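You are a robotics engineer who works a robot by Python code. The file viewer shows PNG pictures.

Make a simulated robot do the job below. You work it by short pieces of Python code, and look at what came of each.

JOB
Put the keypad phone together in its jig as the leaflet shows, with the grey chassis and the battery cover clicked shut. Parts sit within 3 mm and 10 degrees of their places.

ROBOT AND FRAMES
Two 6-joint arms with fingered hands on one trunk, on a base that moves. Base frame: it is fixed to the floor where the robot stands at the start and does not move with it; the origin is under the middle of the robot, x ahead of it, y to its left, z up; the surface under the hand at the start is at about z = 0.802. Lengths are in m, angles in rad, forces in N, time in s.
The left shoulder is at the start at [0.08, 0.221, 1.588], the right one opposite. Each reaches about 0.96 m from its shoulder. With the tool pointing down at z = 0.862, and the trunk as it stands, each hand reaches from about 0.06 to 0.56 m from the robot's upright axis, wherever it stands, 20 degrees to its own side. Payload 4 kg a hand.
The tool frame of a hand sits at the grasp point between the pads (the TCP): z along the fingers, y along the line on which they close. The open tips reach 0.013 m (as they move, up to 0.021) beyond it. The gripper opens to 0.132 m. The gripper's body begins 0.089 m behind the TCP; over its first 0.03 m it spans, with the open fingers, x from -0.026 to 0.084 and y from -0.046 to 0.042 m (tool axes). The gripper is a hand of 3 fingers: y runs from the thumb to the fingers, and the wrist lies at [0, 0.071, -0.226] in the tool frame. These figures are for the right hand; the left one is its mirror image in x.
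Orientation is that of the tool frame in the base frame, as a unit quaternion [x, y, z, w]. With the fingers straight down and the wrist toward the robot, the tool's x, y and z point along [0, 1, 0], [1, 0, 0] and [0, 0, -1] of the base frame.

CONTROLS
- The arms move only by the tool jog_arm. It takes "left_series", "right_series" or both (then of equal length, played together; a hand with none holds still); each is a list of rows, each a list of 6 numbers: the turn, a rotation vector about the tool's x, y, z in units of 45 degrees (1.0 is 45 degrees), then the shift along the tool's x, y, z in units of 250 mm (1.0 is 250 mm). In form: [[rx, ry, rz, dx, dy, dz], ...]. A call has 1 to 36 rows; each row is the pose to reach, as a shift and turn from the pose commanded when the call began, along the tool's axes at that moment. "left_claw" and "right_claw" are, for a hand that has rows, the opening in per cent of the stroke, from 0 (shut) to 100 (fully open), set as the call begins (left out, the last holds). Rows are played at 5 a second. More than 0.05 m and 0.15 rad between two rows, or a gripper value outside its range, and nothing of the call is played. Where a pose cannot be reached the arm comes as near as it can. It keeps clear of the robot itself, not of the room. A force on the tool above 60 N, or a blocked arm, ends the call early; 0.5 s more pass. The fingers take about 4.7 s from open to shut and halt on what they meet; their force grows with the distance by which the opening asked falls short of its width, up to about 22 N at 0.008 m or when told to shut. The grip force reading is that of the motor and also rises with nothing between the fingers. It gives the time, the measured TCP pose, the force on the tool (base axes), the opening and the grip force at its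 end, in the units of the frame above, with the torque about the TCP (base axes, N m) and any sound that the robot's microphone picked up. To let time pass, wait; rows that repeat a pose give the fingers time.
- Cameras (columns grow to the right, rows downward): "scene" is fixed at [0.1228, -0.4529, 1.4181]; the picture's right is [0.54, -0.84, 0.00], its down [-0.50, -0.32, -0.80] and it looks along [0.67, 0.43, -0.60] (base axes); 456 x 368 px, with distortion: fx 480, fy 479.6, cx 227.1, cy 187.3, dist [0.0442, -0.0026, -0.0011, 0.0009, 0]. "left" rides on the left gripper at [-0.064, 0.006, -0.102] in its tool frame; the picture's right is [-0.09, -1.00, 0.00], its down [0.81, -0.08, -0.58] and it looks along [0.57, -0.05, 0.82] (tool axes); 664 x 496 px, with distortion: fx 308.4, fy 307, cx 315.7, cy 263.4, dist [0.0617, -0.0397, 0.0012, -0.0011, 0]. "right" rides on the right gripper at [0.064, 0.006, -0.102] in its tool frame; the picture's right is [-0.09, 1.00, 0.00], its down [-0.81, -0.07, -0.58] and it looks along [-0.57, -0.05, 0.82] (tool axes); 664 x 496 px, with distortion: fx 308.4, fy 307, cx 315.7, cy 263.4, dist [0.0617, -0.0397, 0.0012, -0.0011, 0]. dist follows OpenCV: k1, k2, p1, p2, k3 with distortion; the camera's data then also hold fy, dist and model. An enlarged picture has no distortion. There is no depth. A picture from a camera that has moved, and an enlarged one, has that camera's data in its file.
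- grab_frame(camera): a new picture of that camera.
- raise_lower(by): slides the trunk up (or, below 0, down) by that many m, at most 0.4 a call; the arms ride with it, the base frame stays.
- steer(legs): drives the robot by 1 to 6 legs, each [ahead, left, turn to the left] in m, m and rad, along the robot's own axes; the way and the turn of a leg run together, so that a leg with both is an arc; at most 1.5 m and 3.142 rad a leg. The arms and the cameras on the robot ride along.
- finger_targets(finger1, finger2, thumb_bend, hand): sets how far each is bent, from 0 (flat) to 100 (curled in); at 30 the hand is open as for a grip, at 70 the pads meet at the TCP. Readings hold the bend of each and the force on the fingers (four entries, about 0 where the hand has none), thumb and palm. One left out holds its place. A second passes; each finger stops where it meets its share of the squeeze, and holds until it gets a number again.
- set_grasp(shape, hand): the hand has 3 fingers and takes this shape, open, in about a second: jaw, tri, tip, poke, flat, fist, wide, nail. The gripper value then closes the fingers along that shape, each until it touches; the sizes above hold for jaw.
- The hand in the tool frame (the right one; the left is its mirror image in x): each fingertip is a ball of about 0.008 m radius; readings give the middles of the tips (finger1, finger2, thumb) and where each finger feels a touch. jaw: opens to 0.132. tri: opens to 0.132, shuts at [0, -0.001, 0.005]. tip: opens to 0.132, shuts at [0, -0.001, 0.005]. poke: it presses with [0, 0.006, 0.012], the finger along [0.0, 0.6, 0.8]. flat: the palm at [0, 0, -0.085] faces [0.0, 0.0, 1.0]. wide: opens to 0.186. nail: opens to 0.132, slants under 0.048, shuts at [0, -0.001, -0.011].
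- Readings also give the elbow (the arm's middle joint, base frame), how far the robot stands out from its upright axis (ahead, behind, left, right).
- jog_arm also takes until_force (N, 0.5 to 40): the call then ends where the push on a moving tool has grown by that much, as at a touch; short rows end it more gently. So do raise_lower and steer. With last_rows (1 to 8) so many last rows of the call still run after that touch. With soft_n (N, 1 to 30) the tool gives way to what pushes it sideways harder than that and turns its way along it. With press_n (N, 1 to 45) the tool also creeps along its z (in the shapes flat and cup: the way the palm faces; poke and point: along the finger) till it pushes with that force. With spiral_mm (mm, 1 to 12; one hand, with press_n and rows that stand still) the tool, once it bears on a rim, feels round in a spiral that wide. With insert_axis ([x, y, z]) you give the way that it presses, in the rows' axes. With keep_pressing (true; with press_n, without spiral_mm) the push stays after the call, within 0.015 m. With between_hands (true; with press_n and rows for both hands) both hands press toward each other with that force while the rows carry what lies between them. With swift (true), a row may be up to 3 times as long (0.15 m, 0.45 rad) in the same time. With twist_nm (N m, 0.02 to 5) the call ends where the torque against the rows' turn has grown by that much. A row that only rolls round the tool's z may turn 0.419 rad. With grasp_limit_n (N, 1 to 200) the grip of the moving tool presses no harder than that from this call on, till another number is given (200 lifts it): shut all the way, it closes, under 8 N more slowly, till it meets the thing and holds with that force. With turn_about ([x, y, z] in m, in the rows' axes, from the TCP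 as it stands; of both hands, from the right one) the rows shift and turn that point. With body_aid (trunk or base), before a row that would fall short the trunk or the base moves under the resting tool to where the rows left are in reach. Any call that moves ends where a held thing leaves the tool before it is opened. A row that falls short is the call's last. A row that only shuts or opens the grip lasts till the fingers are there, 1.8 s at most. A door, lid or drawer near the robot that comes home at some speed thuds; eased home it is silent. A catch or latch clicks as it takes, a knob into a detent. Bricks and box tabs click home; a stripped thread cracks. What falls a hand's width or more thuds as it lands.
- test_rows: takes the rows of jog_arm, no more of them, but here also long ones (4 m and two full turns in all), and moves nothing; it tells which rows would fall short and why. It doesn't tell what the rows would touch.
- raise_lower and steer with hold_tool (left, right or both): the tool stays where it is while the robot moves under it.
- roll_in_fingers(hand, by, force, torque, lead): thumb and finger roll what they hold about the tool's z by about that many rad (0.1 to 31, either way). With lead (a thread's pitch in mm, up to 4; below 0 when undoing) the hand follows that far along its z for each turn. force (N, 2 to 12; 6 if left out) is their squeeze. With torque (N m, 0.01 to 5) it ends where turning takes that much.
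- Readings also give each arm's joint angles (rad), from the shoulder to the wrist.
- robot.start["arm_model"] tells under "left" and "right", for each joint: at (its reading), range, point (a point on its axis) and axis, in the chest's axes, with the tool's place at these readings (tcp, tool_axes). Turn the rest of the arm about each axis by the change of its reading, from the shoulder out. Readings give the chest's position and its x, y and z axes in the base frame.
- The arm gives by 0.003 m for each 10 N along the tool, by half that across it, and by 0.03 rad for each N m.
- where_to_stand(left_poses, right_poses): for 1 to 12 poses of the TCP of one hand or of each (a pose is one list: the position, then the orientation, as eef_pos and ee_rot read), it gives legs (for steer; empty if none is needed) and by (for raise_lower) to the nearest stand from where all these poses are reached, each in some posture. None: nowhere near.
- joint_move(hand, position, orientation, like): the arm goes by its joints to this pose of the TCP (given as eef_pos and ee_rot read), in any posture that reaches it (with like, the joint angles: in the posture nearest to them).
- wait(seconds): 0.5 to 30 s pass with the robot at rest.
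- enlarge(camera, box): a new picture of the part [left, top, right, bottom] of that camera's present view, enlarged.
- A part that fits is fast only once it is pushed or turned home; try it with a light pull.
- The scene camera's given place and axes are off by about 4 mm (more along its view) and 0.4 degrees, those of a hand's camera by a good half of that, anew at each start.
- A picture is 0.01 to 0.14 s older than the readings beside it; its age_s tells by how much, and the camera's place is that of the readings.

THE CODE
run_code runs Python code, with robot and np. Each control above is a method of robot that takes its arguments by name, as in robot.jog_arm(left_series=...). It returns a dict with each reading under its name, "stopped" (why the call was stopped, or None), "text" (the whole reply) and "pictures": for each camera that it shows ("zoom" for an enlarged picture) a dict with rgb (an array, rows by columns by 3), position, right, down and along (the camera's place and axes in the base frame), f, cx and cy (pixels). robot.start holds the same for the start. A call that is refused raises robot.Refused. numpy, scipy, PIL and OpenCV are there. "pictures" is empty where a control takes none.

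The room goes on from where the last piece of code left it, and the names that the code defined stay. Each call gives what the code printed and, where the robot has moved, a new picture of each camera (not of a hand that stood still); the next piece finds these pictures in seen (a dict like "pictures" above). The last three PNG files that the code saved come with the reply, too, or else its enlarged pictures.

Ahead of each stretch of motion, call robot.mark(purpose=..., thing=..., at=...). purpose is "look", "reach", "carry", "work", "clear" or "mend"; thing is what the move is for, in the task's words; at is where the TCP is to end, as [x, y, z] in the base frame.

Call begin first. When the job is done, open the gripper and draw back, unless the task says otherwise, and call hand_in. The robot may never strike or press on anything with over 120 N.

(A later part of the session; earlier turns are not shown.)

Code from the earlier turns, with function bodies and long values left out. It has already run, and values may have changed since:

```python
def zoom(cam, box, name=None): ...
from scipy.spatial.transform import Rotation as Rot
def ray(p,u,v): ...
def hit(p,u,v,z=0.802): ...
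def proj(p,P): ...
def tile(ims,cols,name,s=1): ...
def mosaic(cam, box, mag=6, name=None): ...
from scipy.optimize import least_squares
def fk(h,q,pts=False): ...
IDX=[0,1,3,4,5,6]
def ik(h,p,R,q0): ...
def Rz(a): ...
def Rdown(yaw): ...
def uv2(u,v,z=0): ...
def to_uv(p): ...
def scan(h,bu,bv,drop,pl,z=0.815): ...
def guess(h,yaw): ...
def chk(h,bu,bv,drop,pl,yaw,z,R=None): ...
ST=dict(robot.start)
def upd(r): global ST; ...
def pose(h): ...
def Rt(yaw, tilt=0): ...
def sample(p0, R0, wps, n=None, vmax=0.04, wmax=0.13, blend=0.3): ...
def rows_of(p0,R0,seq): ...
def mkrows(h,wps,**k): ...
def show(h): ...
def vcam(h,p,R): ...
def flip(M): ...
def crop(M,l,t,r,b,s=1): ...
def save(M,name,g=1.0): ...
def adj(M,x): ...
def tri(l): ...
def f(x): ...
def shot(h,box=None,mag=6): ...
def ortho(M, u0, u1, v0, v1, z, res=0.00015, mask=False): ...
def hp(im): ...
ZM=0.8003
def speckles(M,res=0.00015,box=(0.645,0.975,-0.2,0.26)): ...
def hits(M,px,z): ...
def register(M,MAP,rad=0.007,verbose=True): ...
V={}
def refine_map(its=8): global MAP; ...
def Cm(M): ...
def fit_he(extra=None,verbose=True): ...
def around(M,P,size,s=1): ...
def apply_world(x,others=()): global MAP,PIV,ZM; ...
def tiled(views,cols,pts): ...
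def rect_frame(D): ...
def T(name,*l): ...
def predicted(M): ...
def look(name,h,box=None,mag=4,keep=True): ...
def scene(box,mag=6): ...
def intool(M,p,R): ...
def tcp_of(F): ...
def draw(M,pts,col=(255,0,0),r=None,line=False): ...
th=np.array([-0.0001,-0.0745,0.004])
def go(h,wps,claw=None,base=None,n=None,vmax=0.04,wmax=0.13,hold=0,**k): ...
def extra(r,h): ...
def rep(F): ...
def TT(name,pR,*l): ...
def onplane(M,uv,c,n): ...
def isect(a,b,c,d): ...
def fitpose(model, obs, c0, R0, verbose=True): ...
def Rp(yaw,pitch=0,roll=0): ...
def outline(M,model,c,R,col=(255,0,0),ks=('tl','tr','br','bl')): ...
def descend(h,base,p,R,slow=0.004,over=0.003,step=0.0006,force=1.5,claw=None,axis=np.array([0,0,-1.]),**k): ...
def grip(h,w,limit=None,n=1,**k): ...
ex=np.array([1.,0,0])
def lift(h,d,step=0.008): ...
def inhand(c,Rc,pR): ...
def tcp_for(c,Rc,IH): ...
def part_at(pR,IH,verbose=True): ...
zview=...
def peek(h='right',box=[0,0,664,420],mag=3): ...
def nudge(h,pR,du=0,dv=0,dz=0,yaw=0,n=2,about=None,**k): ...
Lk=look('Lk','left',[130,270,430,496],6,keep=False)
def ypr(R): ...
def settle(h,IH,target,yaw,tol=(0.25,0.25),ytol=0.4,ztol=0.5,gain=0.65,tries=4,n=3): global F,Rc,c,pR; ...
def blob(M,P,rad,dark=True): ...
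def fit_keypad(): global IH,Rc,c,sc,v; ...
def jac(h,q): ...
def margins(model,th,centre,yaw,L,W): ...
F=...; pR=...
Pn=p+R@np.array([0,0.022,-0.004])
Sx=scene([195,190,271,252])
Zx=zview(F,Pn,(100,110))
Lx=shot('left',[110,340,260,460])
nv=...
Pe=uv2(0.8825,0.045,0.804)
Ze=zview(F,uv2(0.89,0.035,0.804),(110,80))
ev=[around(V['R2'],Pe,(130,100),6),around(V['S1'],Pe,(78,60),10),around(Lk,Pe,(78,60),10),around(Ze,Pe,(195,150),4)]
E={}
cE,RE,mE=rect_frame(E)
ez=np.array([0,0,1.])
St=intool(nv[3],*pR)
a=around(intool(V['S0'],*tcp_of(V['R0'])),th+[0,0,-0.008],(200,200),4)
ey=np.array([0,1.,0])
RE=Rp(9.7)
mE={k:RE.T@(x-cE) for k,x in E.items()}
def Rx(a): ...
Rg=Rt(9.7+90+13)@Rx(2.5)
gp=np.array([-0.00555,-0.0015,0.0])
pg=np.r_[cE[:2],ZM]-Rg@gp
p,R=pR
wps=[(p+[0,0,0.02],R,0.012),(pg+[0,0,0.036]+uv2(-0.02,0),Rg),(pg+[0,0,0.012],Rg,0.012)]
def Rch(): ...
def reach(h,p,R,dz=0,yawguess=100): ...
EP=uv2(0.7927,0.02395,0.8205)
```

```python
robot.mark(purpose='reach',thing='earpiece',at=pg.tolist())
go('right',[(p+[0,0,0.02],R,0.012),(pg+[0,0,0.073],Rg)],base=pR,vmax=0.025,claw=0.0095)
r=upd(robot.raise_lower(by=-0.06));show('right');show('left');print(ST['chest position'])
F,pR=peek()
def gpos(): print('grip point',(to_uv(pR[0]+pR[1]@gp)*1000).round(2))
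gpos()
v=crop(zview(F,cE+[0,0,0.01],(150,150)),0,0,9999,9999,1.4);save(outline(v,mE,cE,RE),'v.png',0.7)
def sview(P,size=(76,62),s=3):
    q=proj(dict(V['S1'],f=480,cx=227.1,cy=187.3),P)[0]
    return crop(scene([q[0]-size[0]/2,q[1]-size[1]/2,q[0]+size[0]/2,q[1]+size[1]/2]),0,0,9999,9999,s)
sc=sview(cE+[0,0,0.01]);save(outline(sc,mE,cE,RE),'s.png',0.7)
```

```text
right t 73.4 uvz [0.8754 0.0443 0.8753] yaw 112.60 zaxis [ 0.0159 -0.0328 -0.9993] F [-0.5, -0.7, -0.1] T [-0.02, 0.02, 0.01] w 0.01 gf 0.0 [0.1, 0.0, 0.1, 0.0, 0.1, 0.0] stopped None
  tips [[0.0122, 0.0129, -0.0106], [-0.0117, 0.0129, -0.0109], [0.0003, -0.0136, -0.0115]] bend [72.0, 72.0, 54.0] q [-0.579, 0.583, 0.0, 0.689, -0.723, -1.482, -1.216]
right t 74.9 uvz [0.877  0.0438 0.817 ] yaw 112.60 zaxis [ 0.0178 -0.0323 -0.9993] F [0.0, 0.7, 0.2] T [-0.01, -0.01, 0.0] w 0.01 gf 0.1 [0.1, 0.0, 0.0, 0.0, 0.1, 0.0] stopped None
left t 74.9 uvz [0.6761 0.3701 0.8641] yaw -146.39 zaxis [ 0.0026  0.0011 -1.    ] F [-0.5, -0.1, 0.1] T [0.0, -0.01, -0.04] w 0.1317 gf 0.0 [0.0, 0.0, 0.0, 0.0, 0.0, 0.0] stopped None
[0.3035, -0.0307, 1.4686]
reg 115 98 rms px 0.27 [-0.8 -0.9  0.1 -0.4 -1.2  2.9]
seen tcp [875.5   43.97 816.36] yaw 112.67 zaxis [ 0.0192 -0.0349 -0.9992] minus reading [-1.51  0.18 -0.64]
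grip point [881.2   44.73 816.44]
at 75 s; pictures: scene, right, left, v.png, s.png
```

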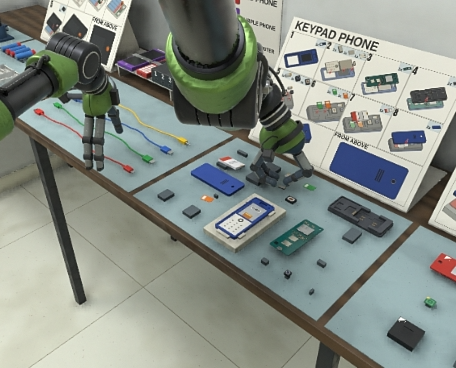

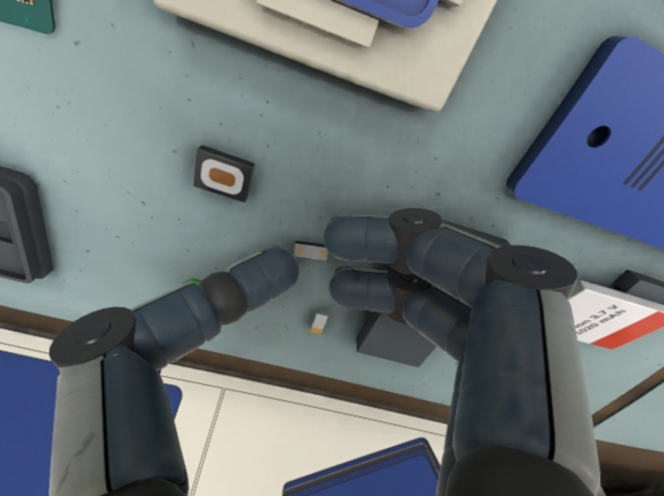

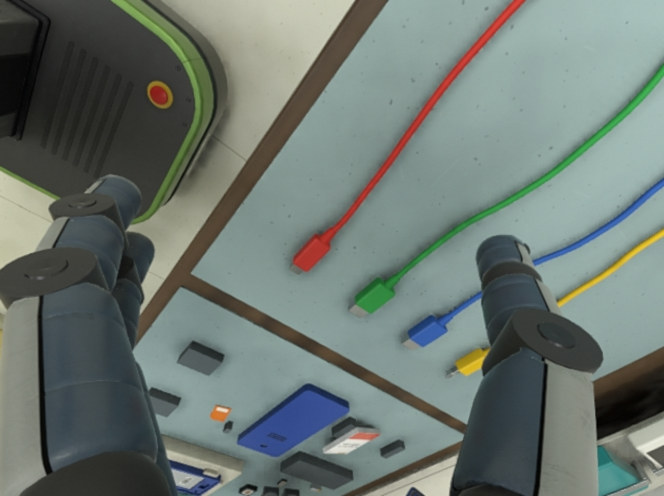

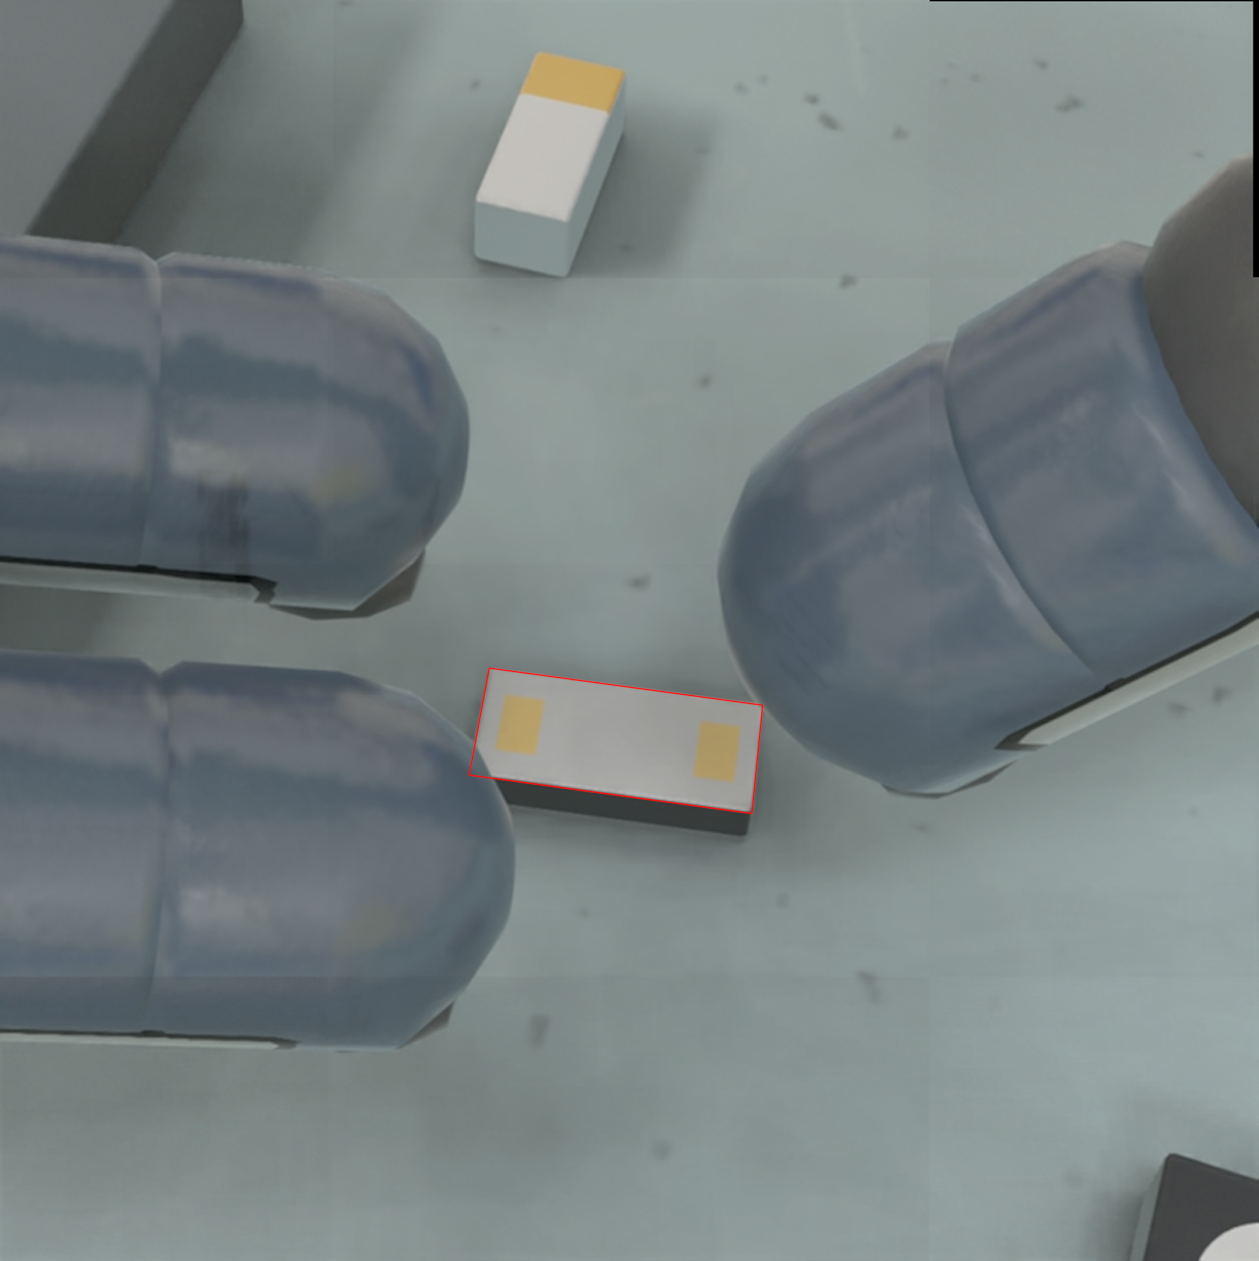

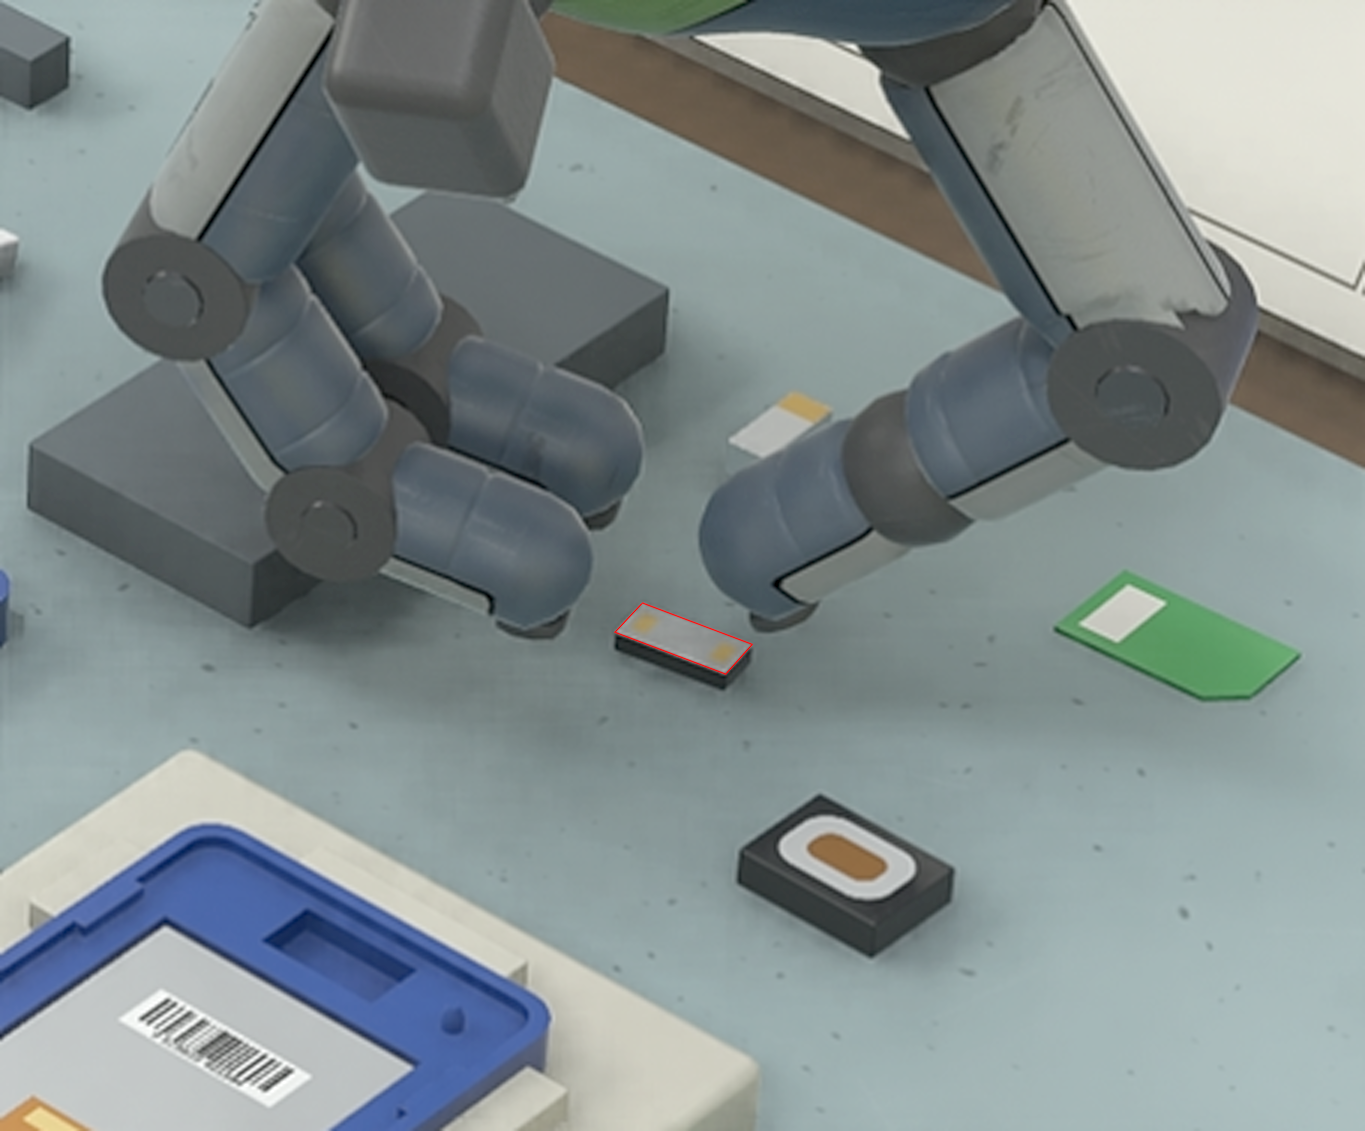

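```python
St=intool(sc,*pR);Vt=intool(v,*pR)
dip=onplane(St,(329,521),ex*0.0218,ex);pip=onplane(St,(173,299),ex*0.0238,ex);print('dip',dip*1000,'pip',pip*1000)
for px in[(264,510),(345,581),(395,530),(310,462)]: print('dip rim',np.linalg.norm(onplane(St,px,ex*0.021,ex)-dip)*1000)
TT('f1',pR,(v,(320,862)),(sc,(523,556)));TT('f2',pR,(v,(298,437)),(sc,(577,452)));TT('th',pR,(v,(920,590)),(sc,(778,538)))
print('f1 nail tip',onplane(St,(568,622),ex*0.0125,ex)*1000,onplane(St,(556,637),ex*0.0155,ex)*1000,onplane(St,(530,640),ex*0.017,ex)*1000)
print('th nail tip',onplane(St,(750,622),ex*0.003,ex)*1000,onplane(St,(765,633),ex*0.006,ex)*1000)
for px in[(250,628),(28,507),(665,350)]: print('block foot',to_uv(hit(sc,*px,ZM))*1000)
print('block top',to_uv(onplane(sc,(252,567),hit(sc,250,628,ZM),uv2(1,1)))*1000)
for x in(-0.0205,-0.011,-0.002,0.003,0.0125): print(x,to_uv(pg+Rg@[x,dip[1],dip[2]])*1000)
```

```text
dip [ 21.8     33.8827 -16.9166] pip [ 23.8     52.0197 -45.4217]
dip rim 8.160690697700682
dip rim 8.922627360958503
dip rim 7.72863757933261
dip rim 7.723424454310887
f1 tool [ 12.41  13.22 -10.  ] [0.8, 0.3]
f2 tool [-11.65  13.49  -8.58] [0.9, 0.4]
th tool [  1.07 -13.93 -10.52] [4.8, 1.8]
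f1 nail tip [12.5     7.6297 -1.8153] [15.5     8.2163 -1.6196] [17.     10.9115 -1.6379]
th nail tip [  3.     -11.685    0.5294] [  6.     -14.2306  -0.5417]
block foot [851.404   85.6367 802.    ]
block foot [851.7153 121.1391 802.    ]
block foot [931.2002  85.4128 802.    ]
block top [851.3092  85.7315 811.0268]
-0.0205 [882.1666  83.8116 817.3571]
-0.011 [873.4025  80.1455 817.3571]
-0.002 [865.0996  76.6724 817.3571]
0.003 [860.487   74.7428 817.3571]
0.0125 [851.7228  71.0767 817.3571]
at 75 s; pictures: none, as the robot has not moved
```

```python
Rg=Rt(9.7+90+10.5)@Rx(1.2);gp=np.array([-0.0056,-0.0018,0.0])
pg=np.r_[cE[:2],ZM]-Rg@gp
go('right',[(pg+[0,0,0.001],Rg)],base=pR,n=6,until_force=3)
F,pR=peek();gpos();print('part in tool',pR[1].T@(cE-pR[0])*1000)
v=crop(zview(F,cE+[0,0,0.003],(110,82)),0,0,9999,9999,2);save(outline(v,mE,cE,RE),'v.png',0.7)
sc=around(sview(cE,s=1),cE+[0,0,0.005],(260,190),5);save(sc,'s.png',0.7)
```

```text
right t 76.8 uvz [0.8754 0.0443 0.8042] yaw 110.30 zaxis [ 0.0117 -0.0279 -0.9995] F [-0.3, -0.7, 1.4] T [0.06, -0.03, 0.0] w 0.0099 gf 0.1 [0.1, 1.2, 0.0, 0.0, 0.0, 0.0] stopped stopped in row 6 (right hand): the force on the tool changed by as much as was asked; the commanded pose now lies on the row's line, as far along as the tool got
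  tips [[0.0122, 0.0129, -0.0106], [-0.0117, 0.0119, -0.0113], [0.0003, -0.0136, -0.0115]] bend [72.0, 73.0, 54.0] q [-0.572, 0.641, 0.0, 0.552, -0.709, -1.438, -1.141]
  ! right_touch: [-, [-0.0131, 0.0383, -0.0088], -]
  ! stopped in row 6 (right hand): the force on the tool changed by as much as was asked; the commanded pose now lies on the row's line, as far along as the tool got
reg 112 93 rms px 0.27 [-1.1 -0.8  0.3 -0.4  0.2  2.9]
seen tcp [877.36  44.98 804.82] yaw 110.41 zaxis [ 0.0116 -0.0249 -0.9996] minus reading [1.97 0.67 0.62]
grip point [883.23  45.25 804.88]
part in tool [-4.5531 -1.94    0.1286]
at 77 s; pictures: scene, right, v.png, s.png
```

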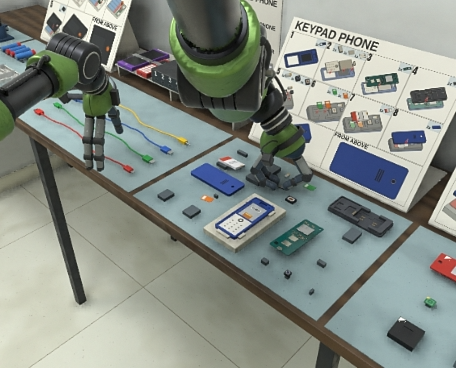

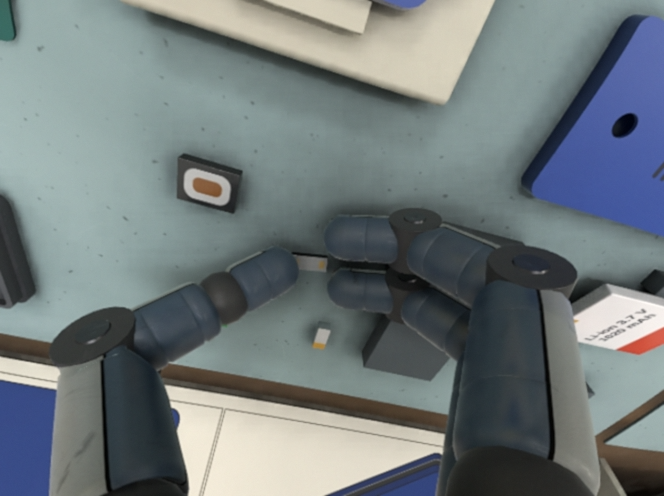

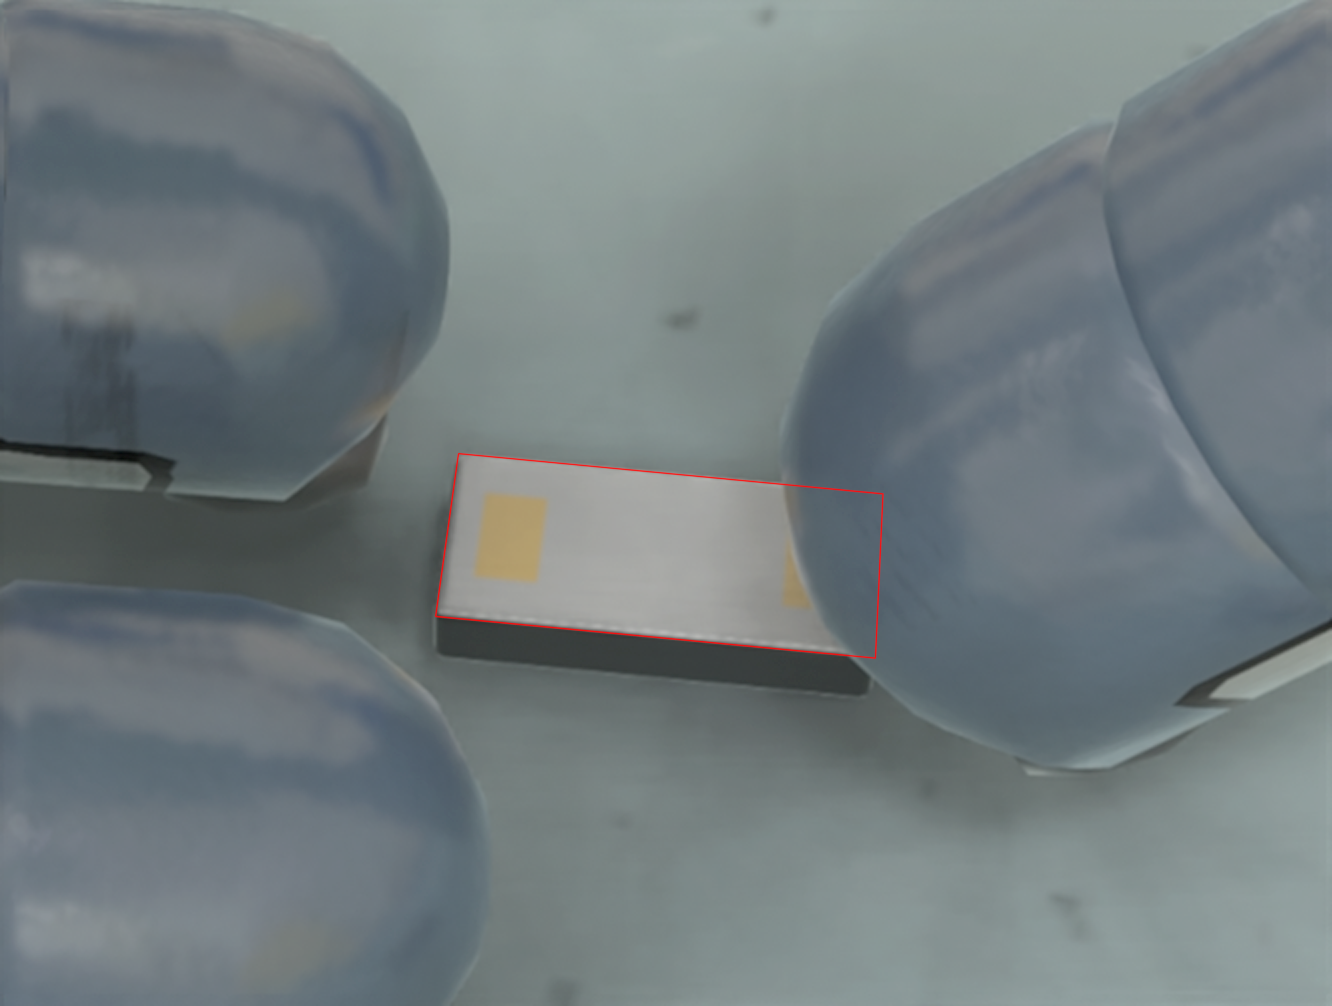

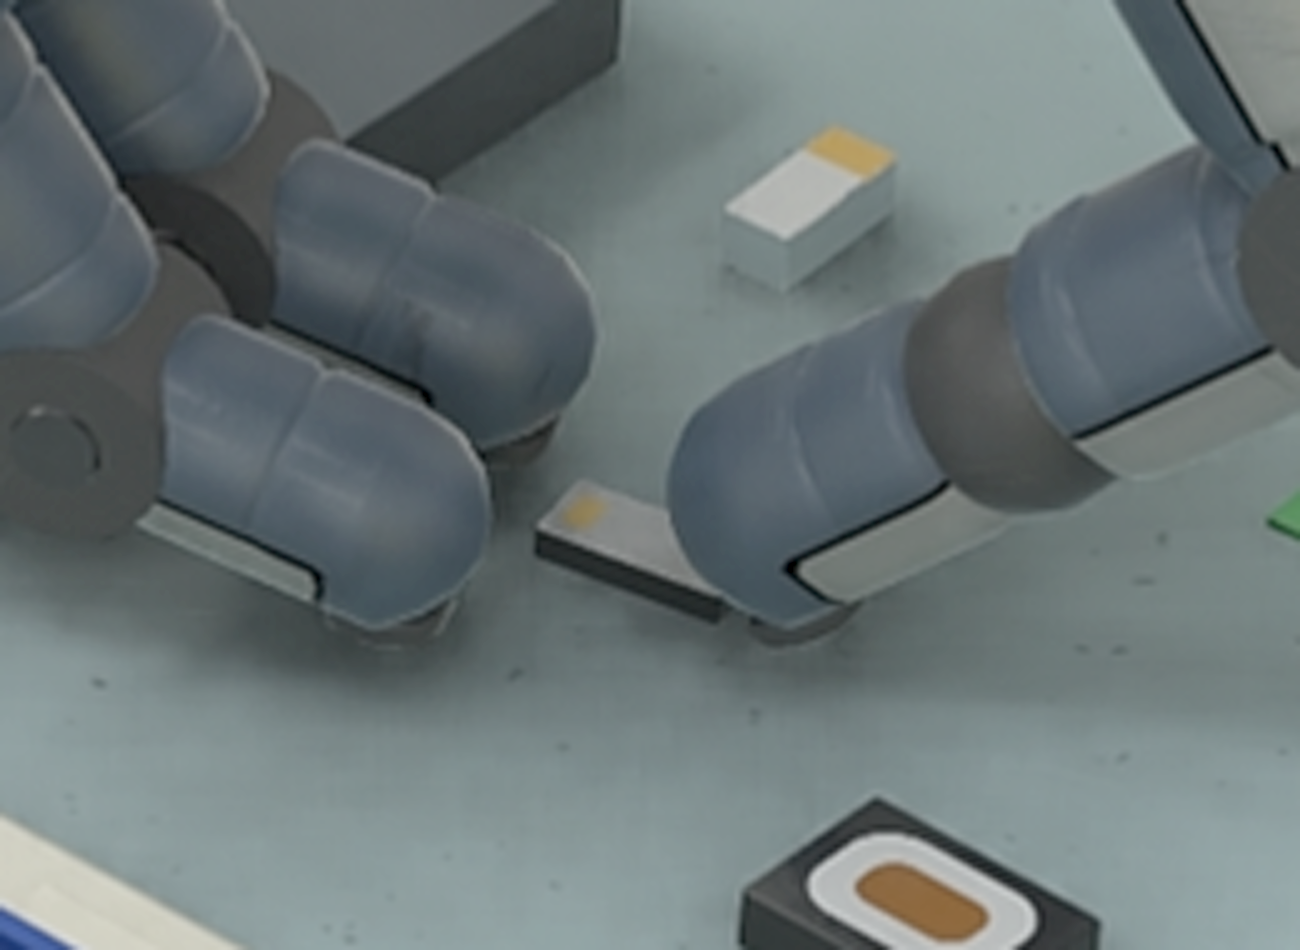

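```python
Rg=Rt(9.7+90+9)@Rx(0.4);gp=np.array([-0.0056,-0.0015,0.0])
pg=np.r_[cE[:2],ZM]-Rg@gp
go('right',[(pg+[0,0,0.0005],Rg)],base=pR,n=5,claw=0.0065)
F,pR=peek();gpos();print('part in tool',pR[1].T@(cE-pR[0])*1000)
def closeup(P,model=None,c=None,Rc=None):
    global v,sc
    v=crop(zview(F,P,(110,82)),0,0,9999,9999,2);save(outline(v,model,c,Rc) if model else v,'v.png',0.7)
    sc=around(sview(P,s=1),P,(260,190),5);save(outline(sc,model,c,Rc) if model else sc,'s.png',0.7)
closeup(cE+[0,0,0.003],mE,cE,RE)
```

```text
right t 78.7 uvz [0.8767 0.0445 0.8025] yaw 108.80 zaxis [ 0.0001 -0.0082 -1.    ] F [-0.6, -1.5, 1.5] T [0.01, -0.01, -0.04] w 0.0059 gf 0.1 [0.0, 1.3, 0.0, 0.1, 0.0, 0.1] stopped None
  tips [[0.0122, 0.0108, -0.0106], [-0.0121, 0.0101, -0.0115], [-0.0009, -0.0122, -0.0117]] bend [73.0, 73.0, 56.0] q [-0.564, 0.649, 0.0, 0.532, -0.682, -1.436, -1.127]
  ! right_touch: [-, [-0.0131, 0.0381, -0.0106], -]
reg 97 84 rms px 0.30 [-0.5 -0.7  0.1 -0.3  0.   1. ]
seen tcp [875.92  44.47 802.55] yaw 108.77 zaxis [-0.0008 -0.007  -1.    ] minus reading [-0.74 -0.08  0.05]
grip point [881.71  44.85 802.54]
part in tool [-6.1234 -1.7989 -2.2119]
at 79 s; pictures: scene, right, v.png, s.png
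```

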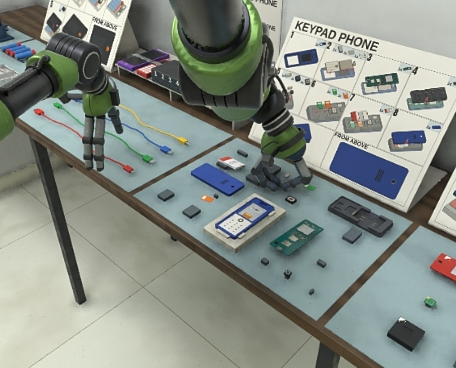

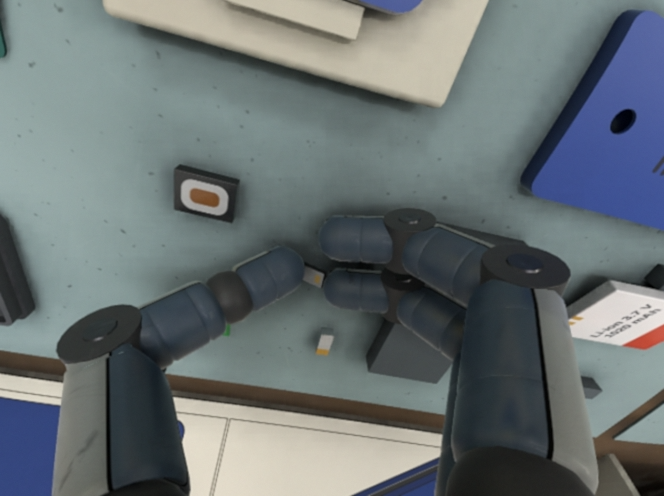

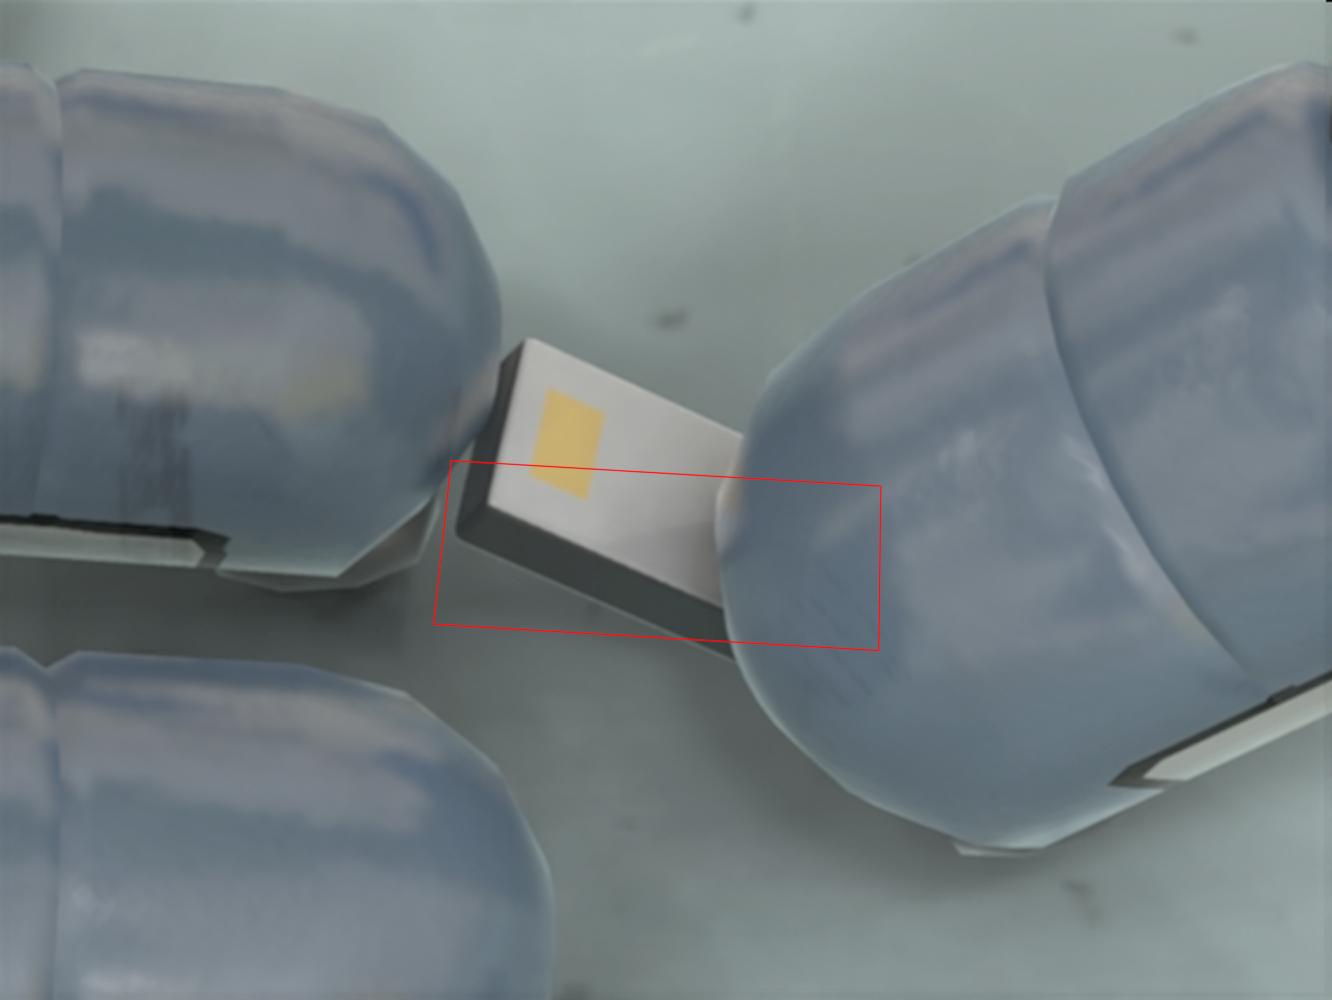

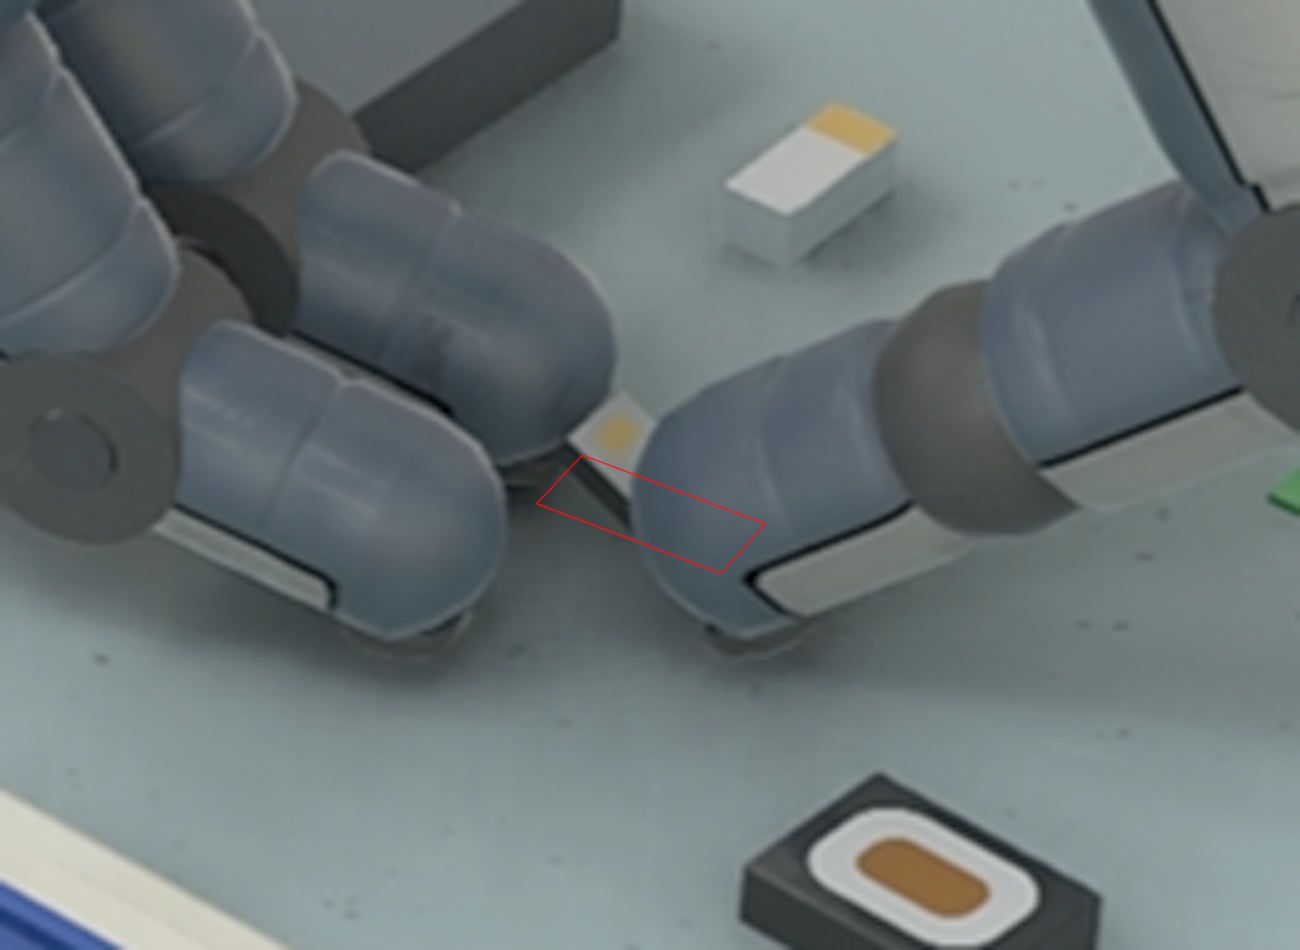

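```python
for k in('tl','tr','bl','br'): mE[k][2]=0;mE[k+'0']=mE[k]-[0,0,0.00275]
ob=[('tl',v,(529,337)),('bl',v,(489,503)),('bl0',v,(456,535)),('tl0',v,(500,368)),('pL',v,(567,444)),('tl',sc,(625,390)),('bl',sc,(568,437)),('pL',sc,(617,435))]
c,Rc=fitpose(mE,ob,cE,RE)
for k in mE: print(k,(pR[1].T@(c+Rc@mE[k]-pR[0])*1000).round(1),round((c+Rc@mE[k])[2]*1000,1))
save(outline(outline(v,mE,c,Rc),mE,c,Rc,(0,255,0),('tl0','tr0','br0','bl0')),'v.png',0.7)
```

```text
centre [882.27  43.16 807.99] ypr [ 1.93 -4.25 25.79] rms 2.2 max 4.5
tl [-10.5   2.1  -9. ] 811.5
tr [ -7.1 -10.7  -2.5] 805.0
bl [-4.   4.1 -8.4] 811.0
br [-0.6 -8.8 -1.9] 804.5
pL [-6.8  1.2 -7.8] 810.3
pR [-4.3 -7.9 -3.2] 805.8
tl0 [-11.1   3.2  -6.5] 809.0
tr0 [-7.6 -9.6  0. ] 802.6
bl0 [-4.6  5.2 -6. ] 808.5
br0 [-1.2 -7.7  0.5] 802.0
at 79 s; pictures: v.png
```

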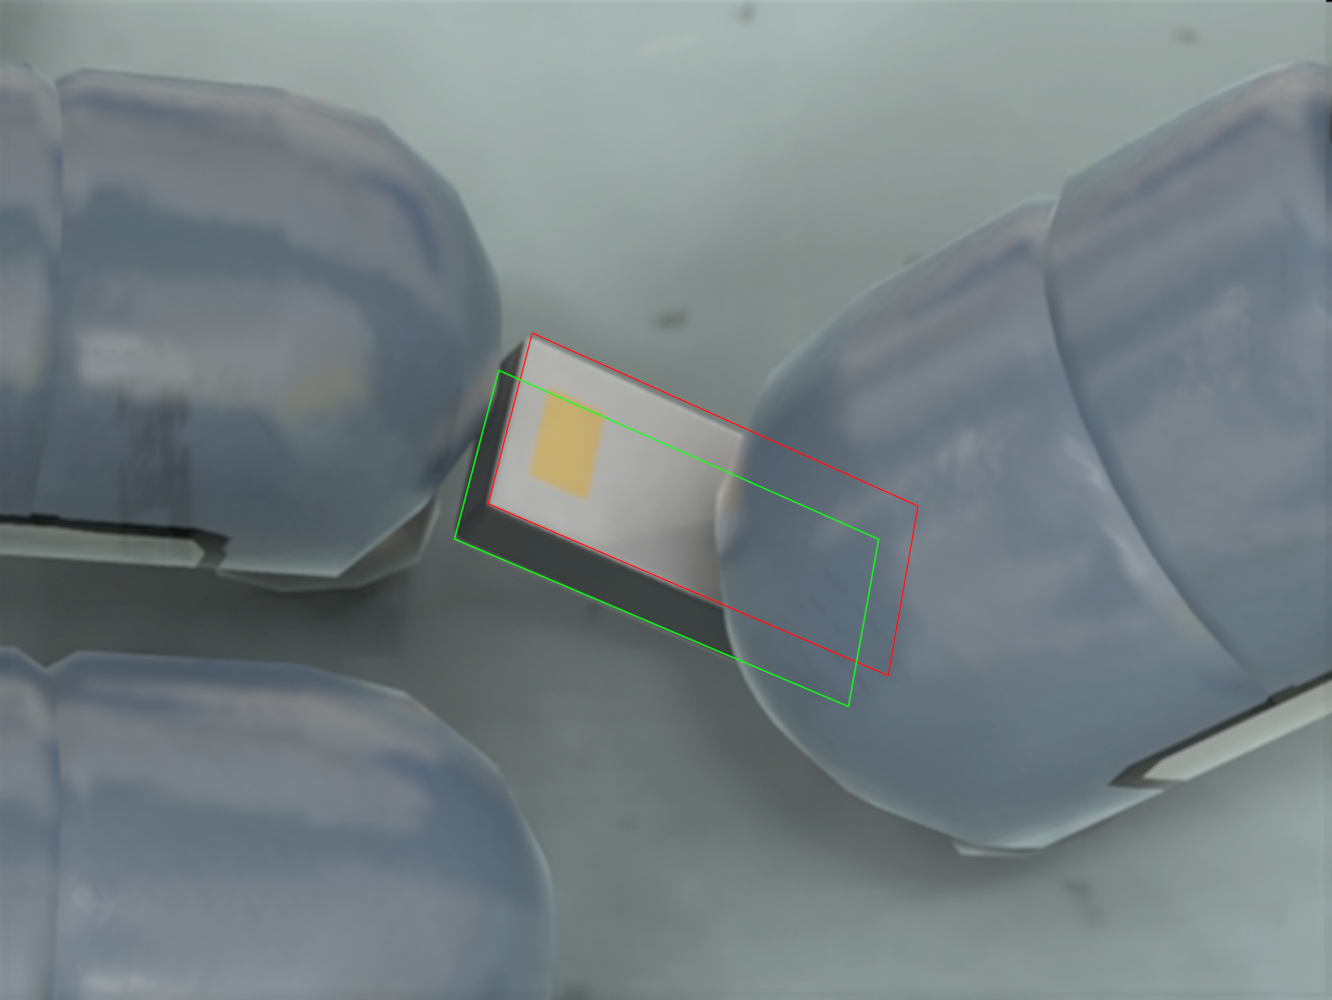

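```python
p,R=pR
robot.mark(purpose='mend',thing='earpiece',at=(p+R@[0,-0.004,0]).tolist())
go('right',[(p+R@[0.0003,-0.004,0],R)],base=pR,n=5)
grip('right',0.0115,n=3)
F,pR=peek();gpos()
closeup(cE+[0,0,0.003])
```

```text
right t 80.7 uvz [0.8787 0.0395 0.8025] yaw 108.80 zaxis [ 0.0001 -0.0082 -1.    ] F [0.2, 0.2, 0.1] T [-0.01, -0.04, 0.0] w 0.0062 gf 0.1 [0.0, 0.4, 0.0, 0.0, 0.0, 0.0] stopped None
  tips [[0.0122, 0.0108, -0.0106], [-0.0119, 0.0121, -0.0105], [-0.0009, -0.0122, -0.0117]] bend [73.0, 73.0, 56.0] q [-0.557, 0.634, 0.0, 0.562, -0.684, -1.443, -1.141]
  ! right_touch: [-, [-0.0103, 0.0054, -0.0026], -]
right t 81.6 uvz [0.8787 0.0395 0.8024] yaw 108.80 zaxis [ 0.0001 -0.0082 -1.    ] F [0.0, 0.4, 0.2] T [-0.03, 0.04, 0.01] w 0.0115 gf 0.1 [0.1, 0.0, 0.0, 0.0, 0.0, 0.1] stopped None
  tips [[0.012, 0.0136, -0.0108], [-0.0121, 0.0136, -0.0113], [0.0002, -0.015, -0.0121]] bend [72.0, 72.0, 53.0] q [-0.557, 0.635, 0.0, 0.562, -0.684, -1.443, -1.141]
  ! left_mean force: [-0.08, 0.09, -0.03]
  ! right_mean force: [-0.11, -0.12, 0.35]
reg 105 90 rms px 0.30 [-0.9 -1.1  0.4  0.1  0.3 -0.2]
seen tcp [876.69  39.85 802.96] yaw 108.77 zaxis [-0.0009 -0.0082 -1.    ] minus reading [-2.    0.33  0.56]
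grip point [882.48  40.24 802.95]
at 82 s; pictures: scene, right, v.png, s.png
```

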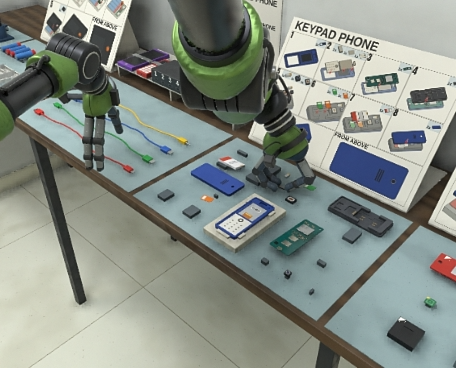

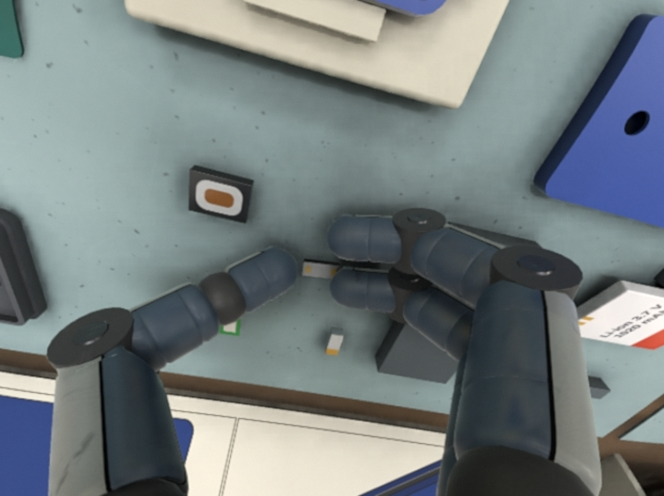

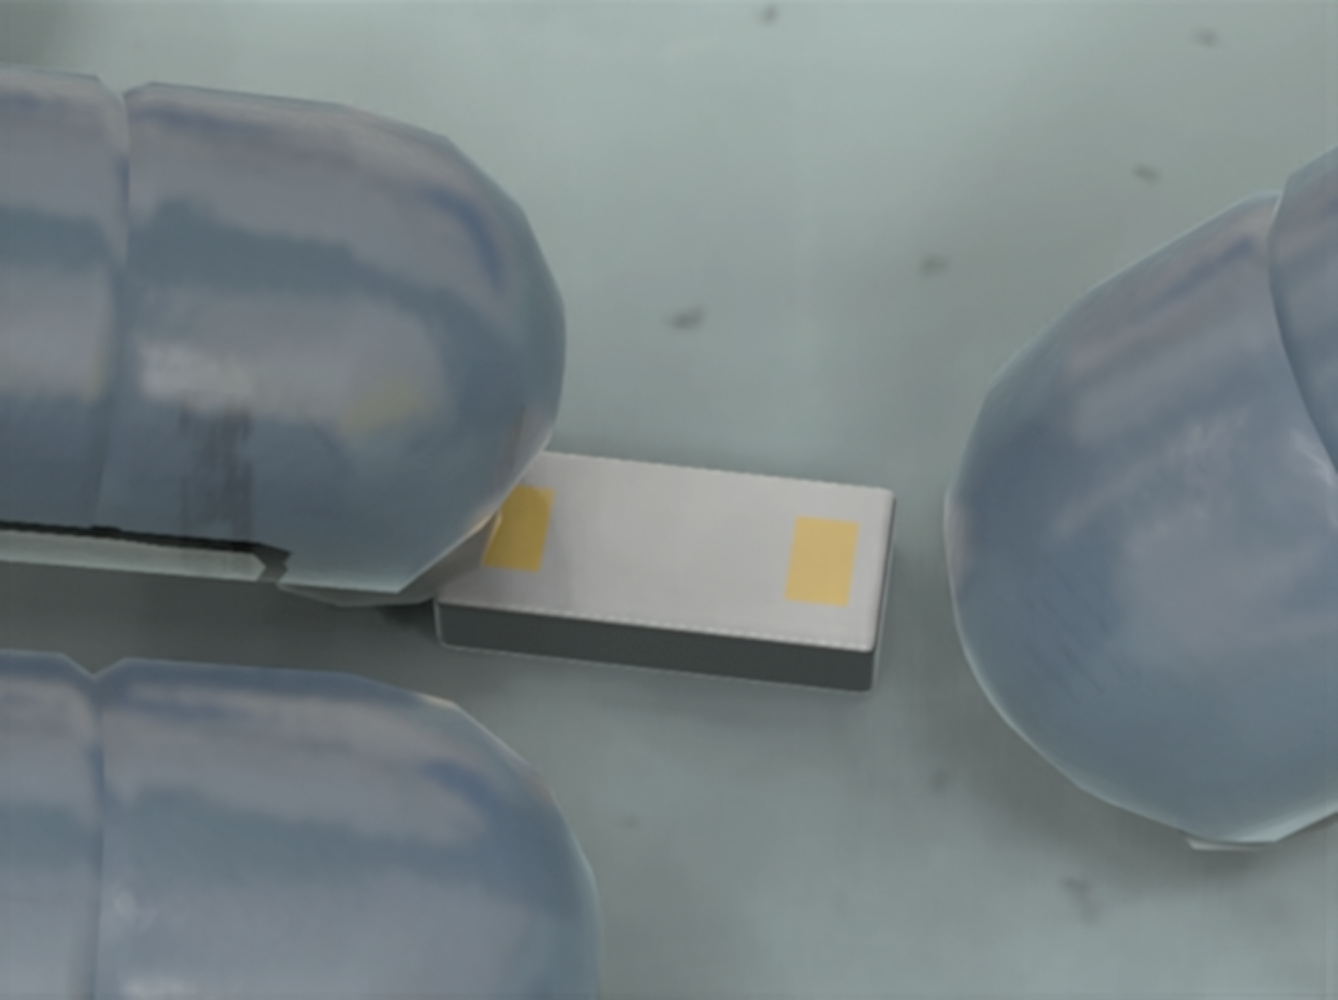

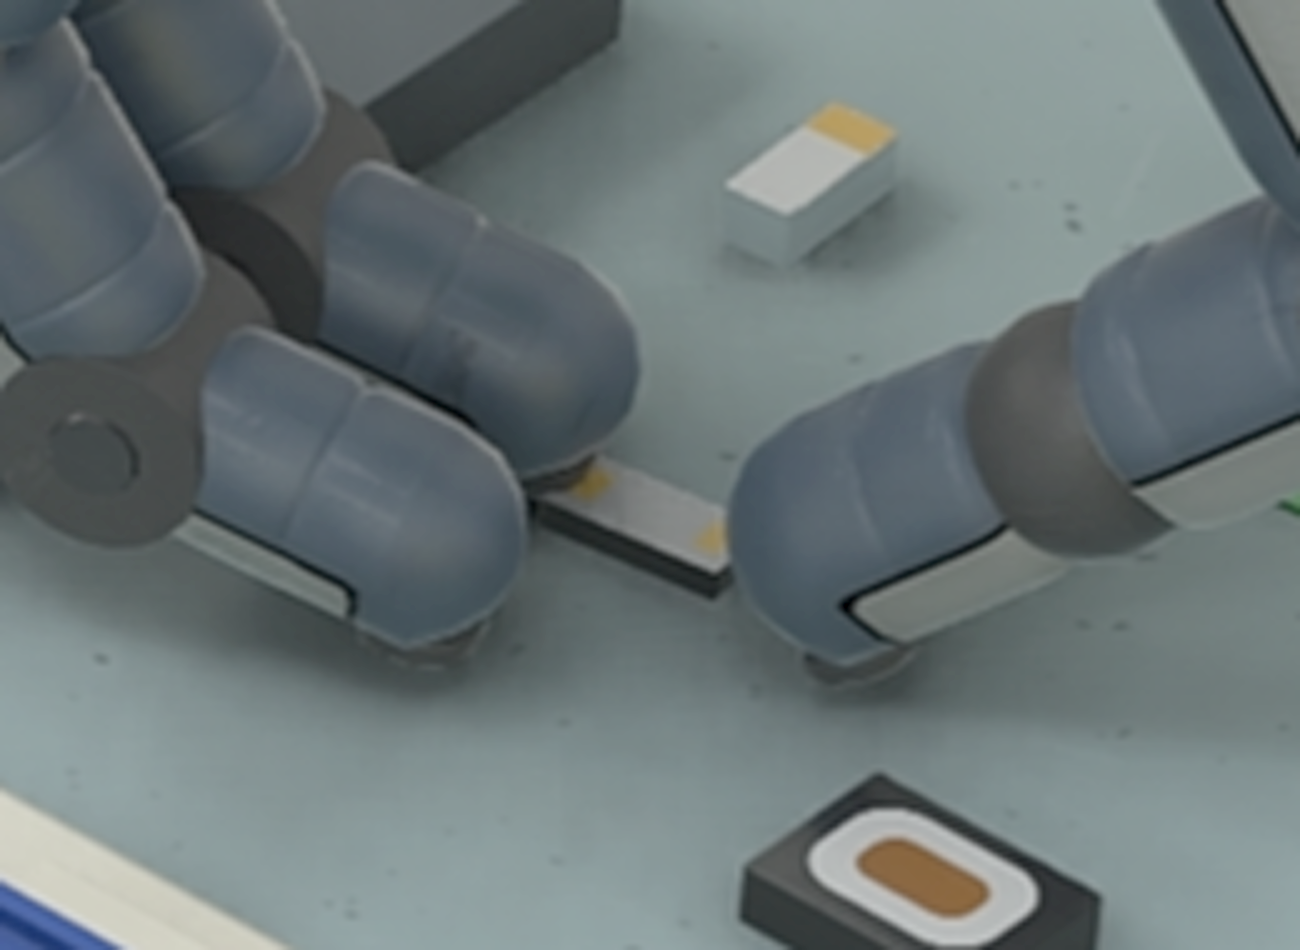

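```python
def fit_flat(model,obs,c0,yaw0):
    def f(x): return np.concatenate([(proj(M,c0+[x[0],x[1],0]+Rp(yaw0+x[2])@model[n])[0]-o) for n,M,o in obs])
    s=least_squares(f,np.zeros(3),x_scale=[1e-3,1e-3,1]);c=c0+[s.x[0],s.x[1],0]
    print('flat centre',(to_uv(c)*1000).round(2),'yaw %.2f'%(yaw0+s.x[2]),'rms %.1f'%s.fun.std());return c,Rp(yaw0+s.x[2])
cE,RE=fit_flat(mE,[('tr',v,(895,490)),('br',v,(873,650)),('bl',v,(436,602)),('pR',v,(822,561)),('br0',v,(871,691)),('bl0',v,(439,644))],cE,9.7)
Vt=intool(v,*pR);print('f2 nail front',onplane(Vt,(484,565),ez*-0.002,ez)*1000,onplane(Vt,(499,515),ez*-0.0026,ez)*1000)
corner=cE+RE@mE['bl']
Rq=Rt(116)@Rx(2.0);nail=np.array([-0.0115,0.0078-0.0011,0])
pq=np.r_[corner[:2],ZM]-Rq@nail;pq[2]=ZM-0.0004
print('target',to_uv(pq)*1000,'dip',to_uv(pq+Rq@[-0.0115,0.0343,-0.0166])*1000,'part corners in tool',[(Rq.T@(cE+RE@mE[k]-pq)*1000).round(1) for k in('tl','bl','tr','br')])
```

```text
flat centre [882.67  44.78 804.75] yaw 5.88 rms 1.8
f2 nail front [-6.7737  8.9875 -2.    ] [-8.3827  8.3572 -2.6   ]
target [871.1295  40.733  801.6   ] dip [866.1846  77.1048 816.9928] part corners in tool [array([-17.9,   4.2,  -3.3]), array([-11.5,   6.6,  -3.4]), array([-12.8,  -9.6,  -2.8]), array([-6.4, -7.3, -2.9])]
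at 82 s; pictures: none, as the robot has not moved
```

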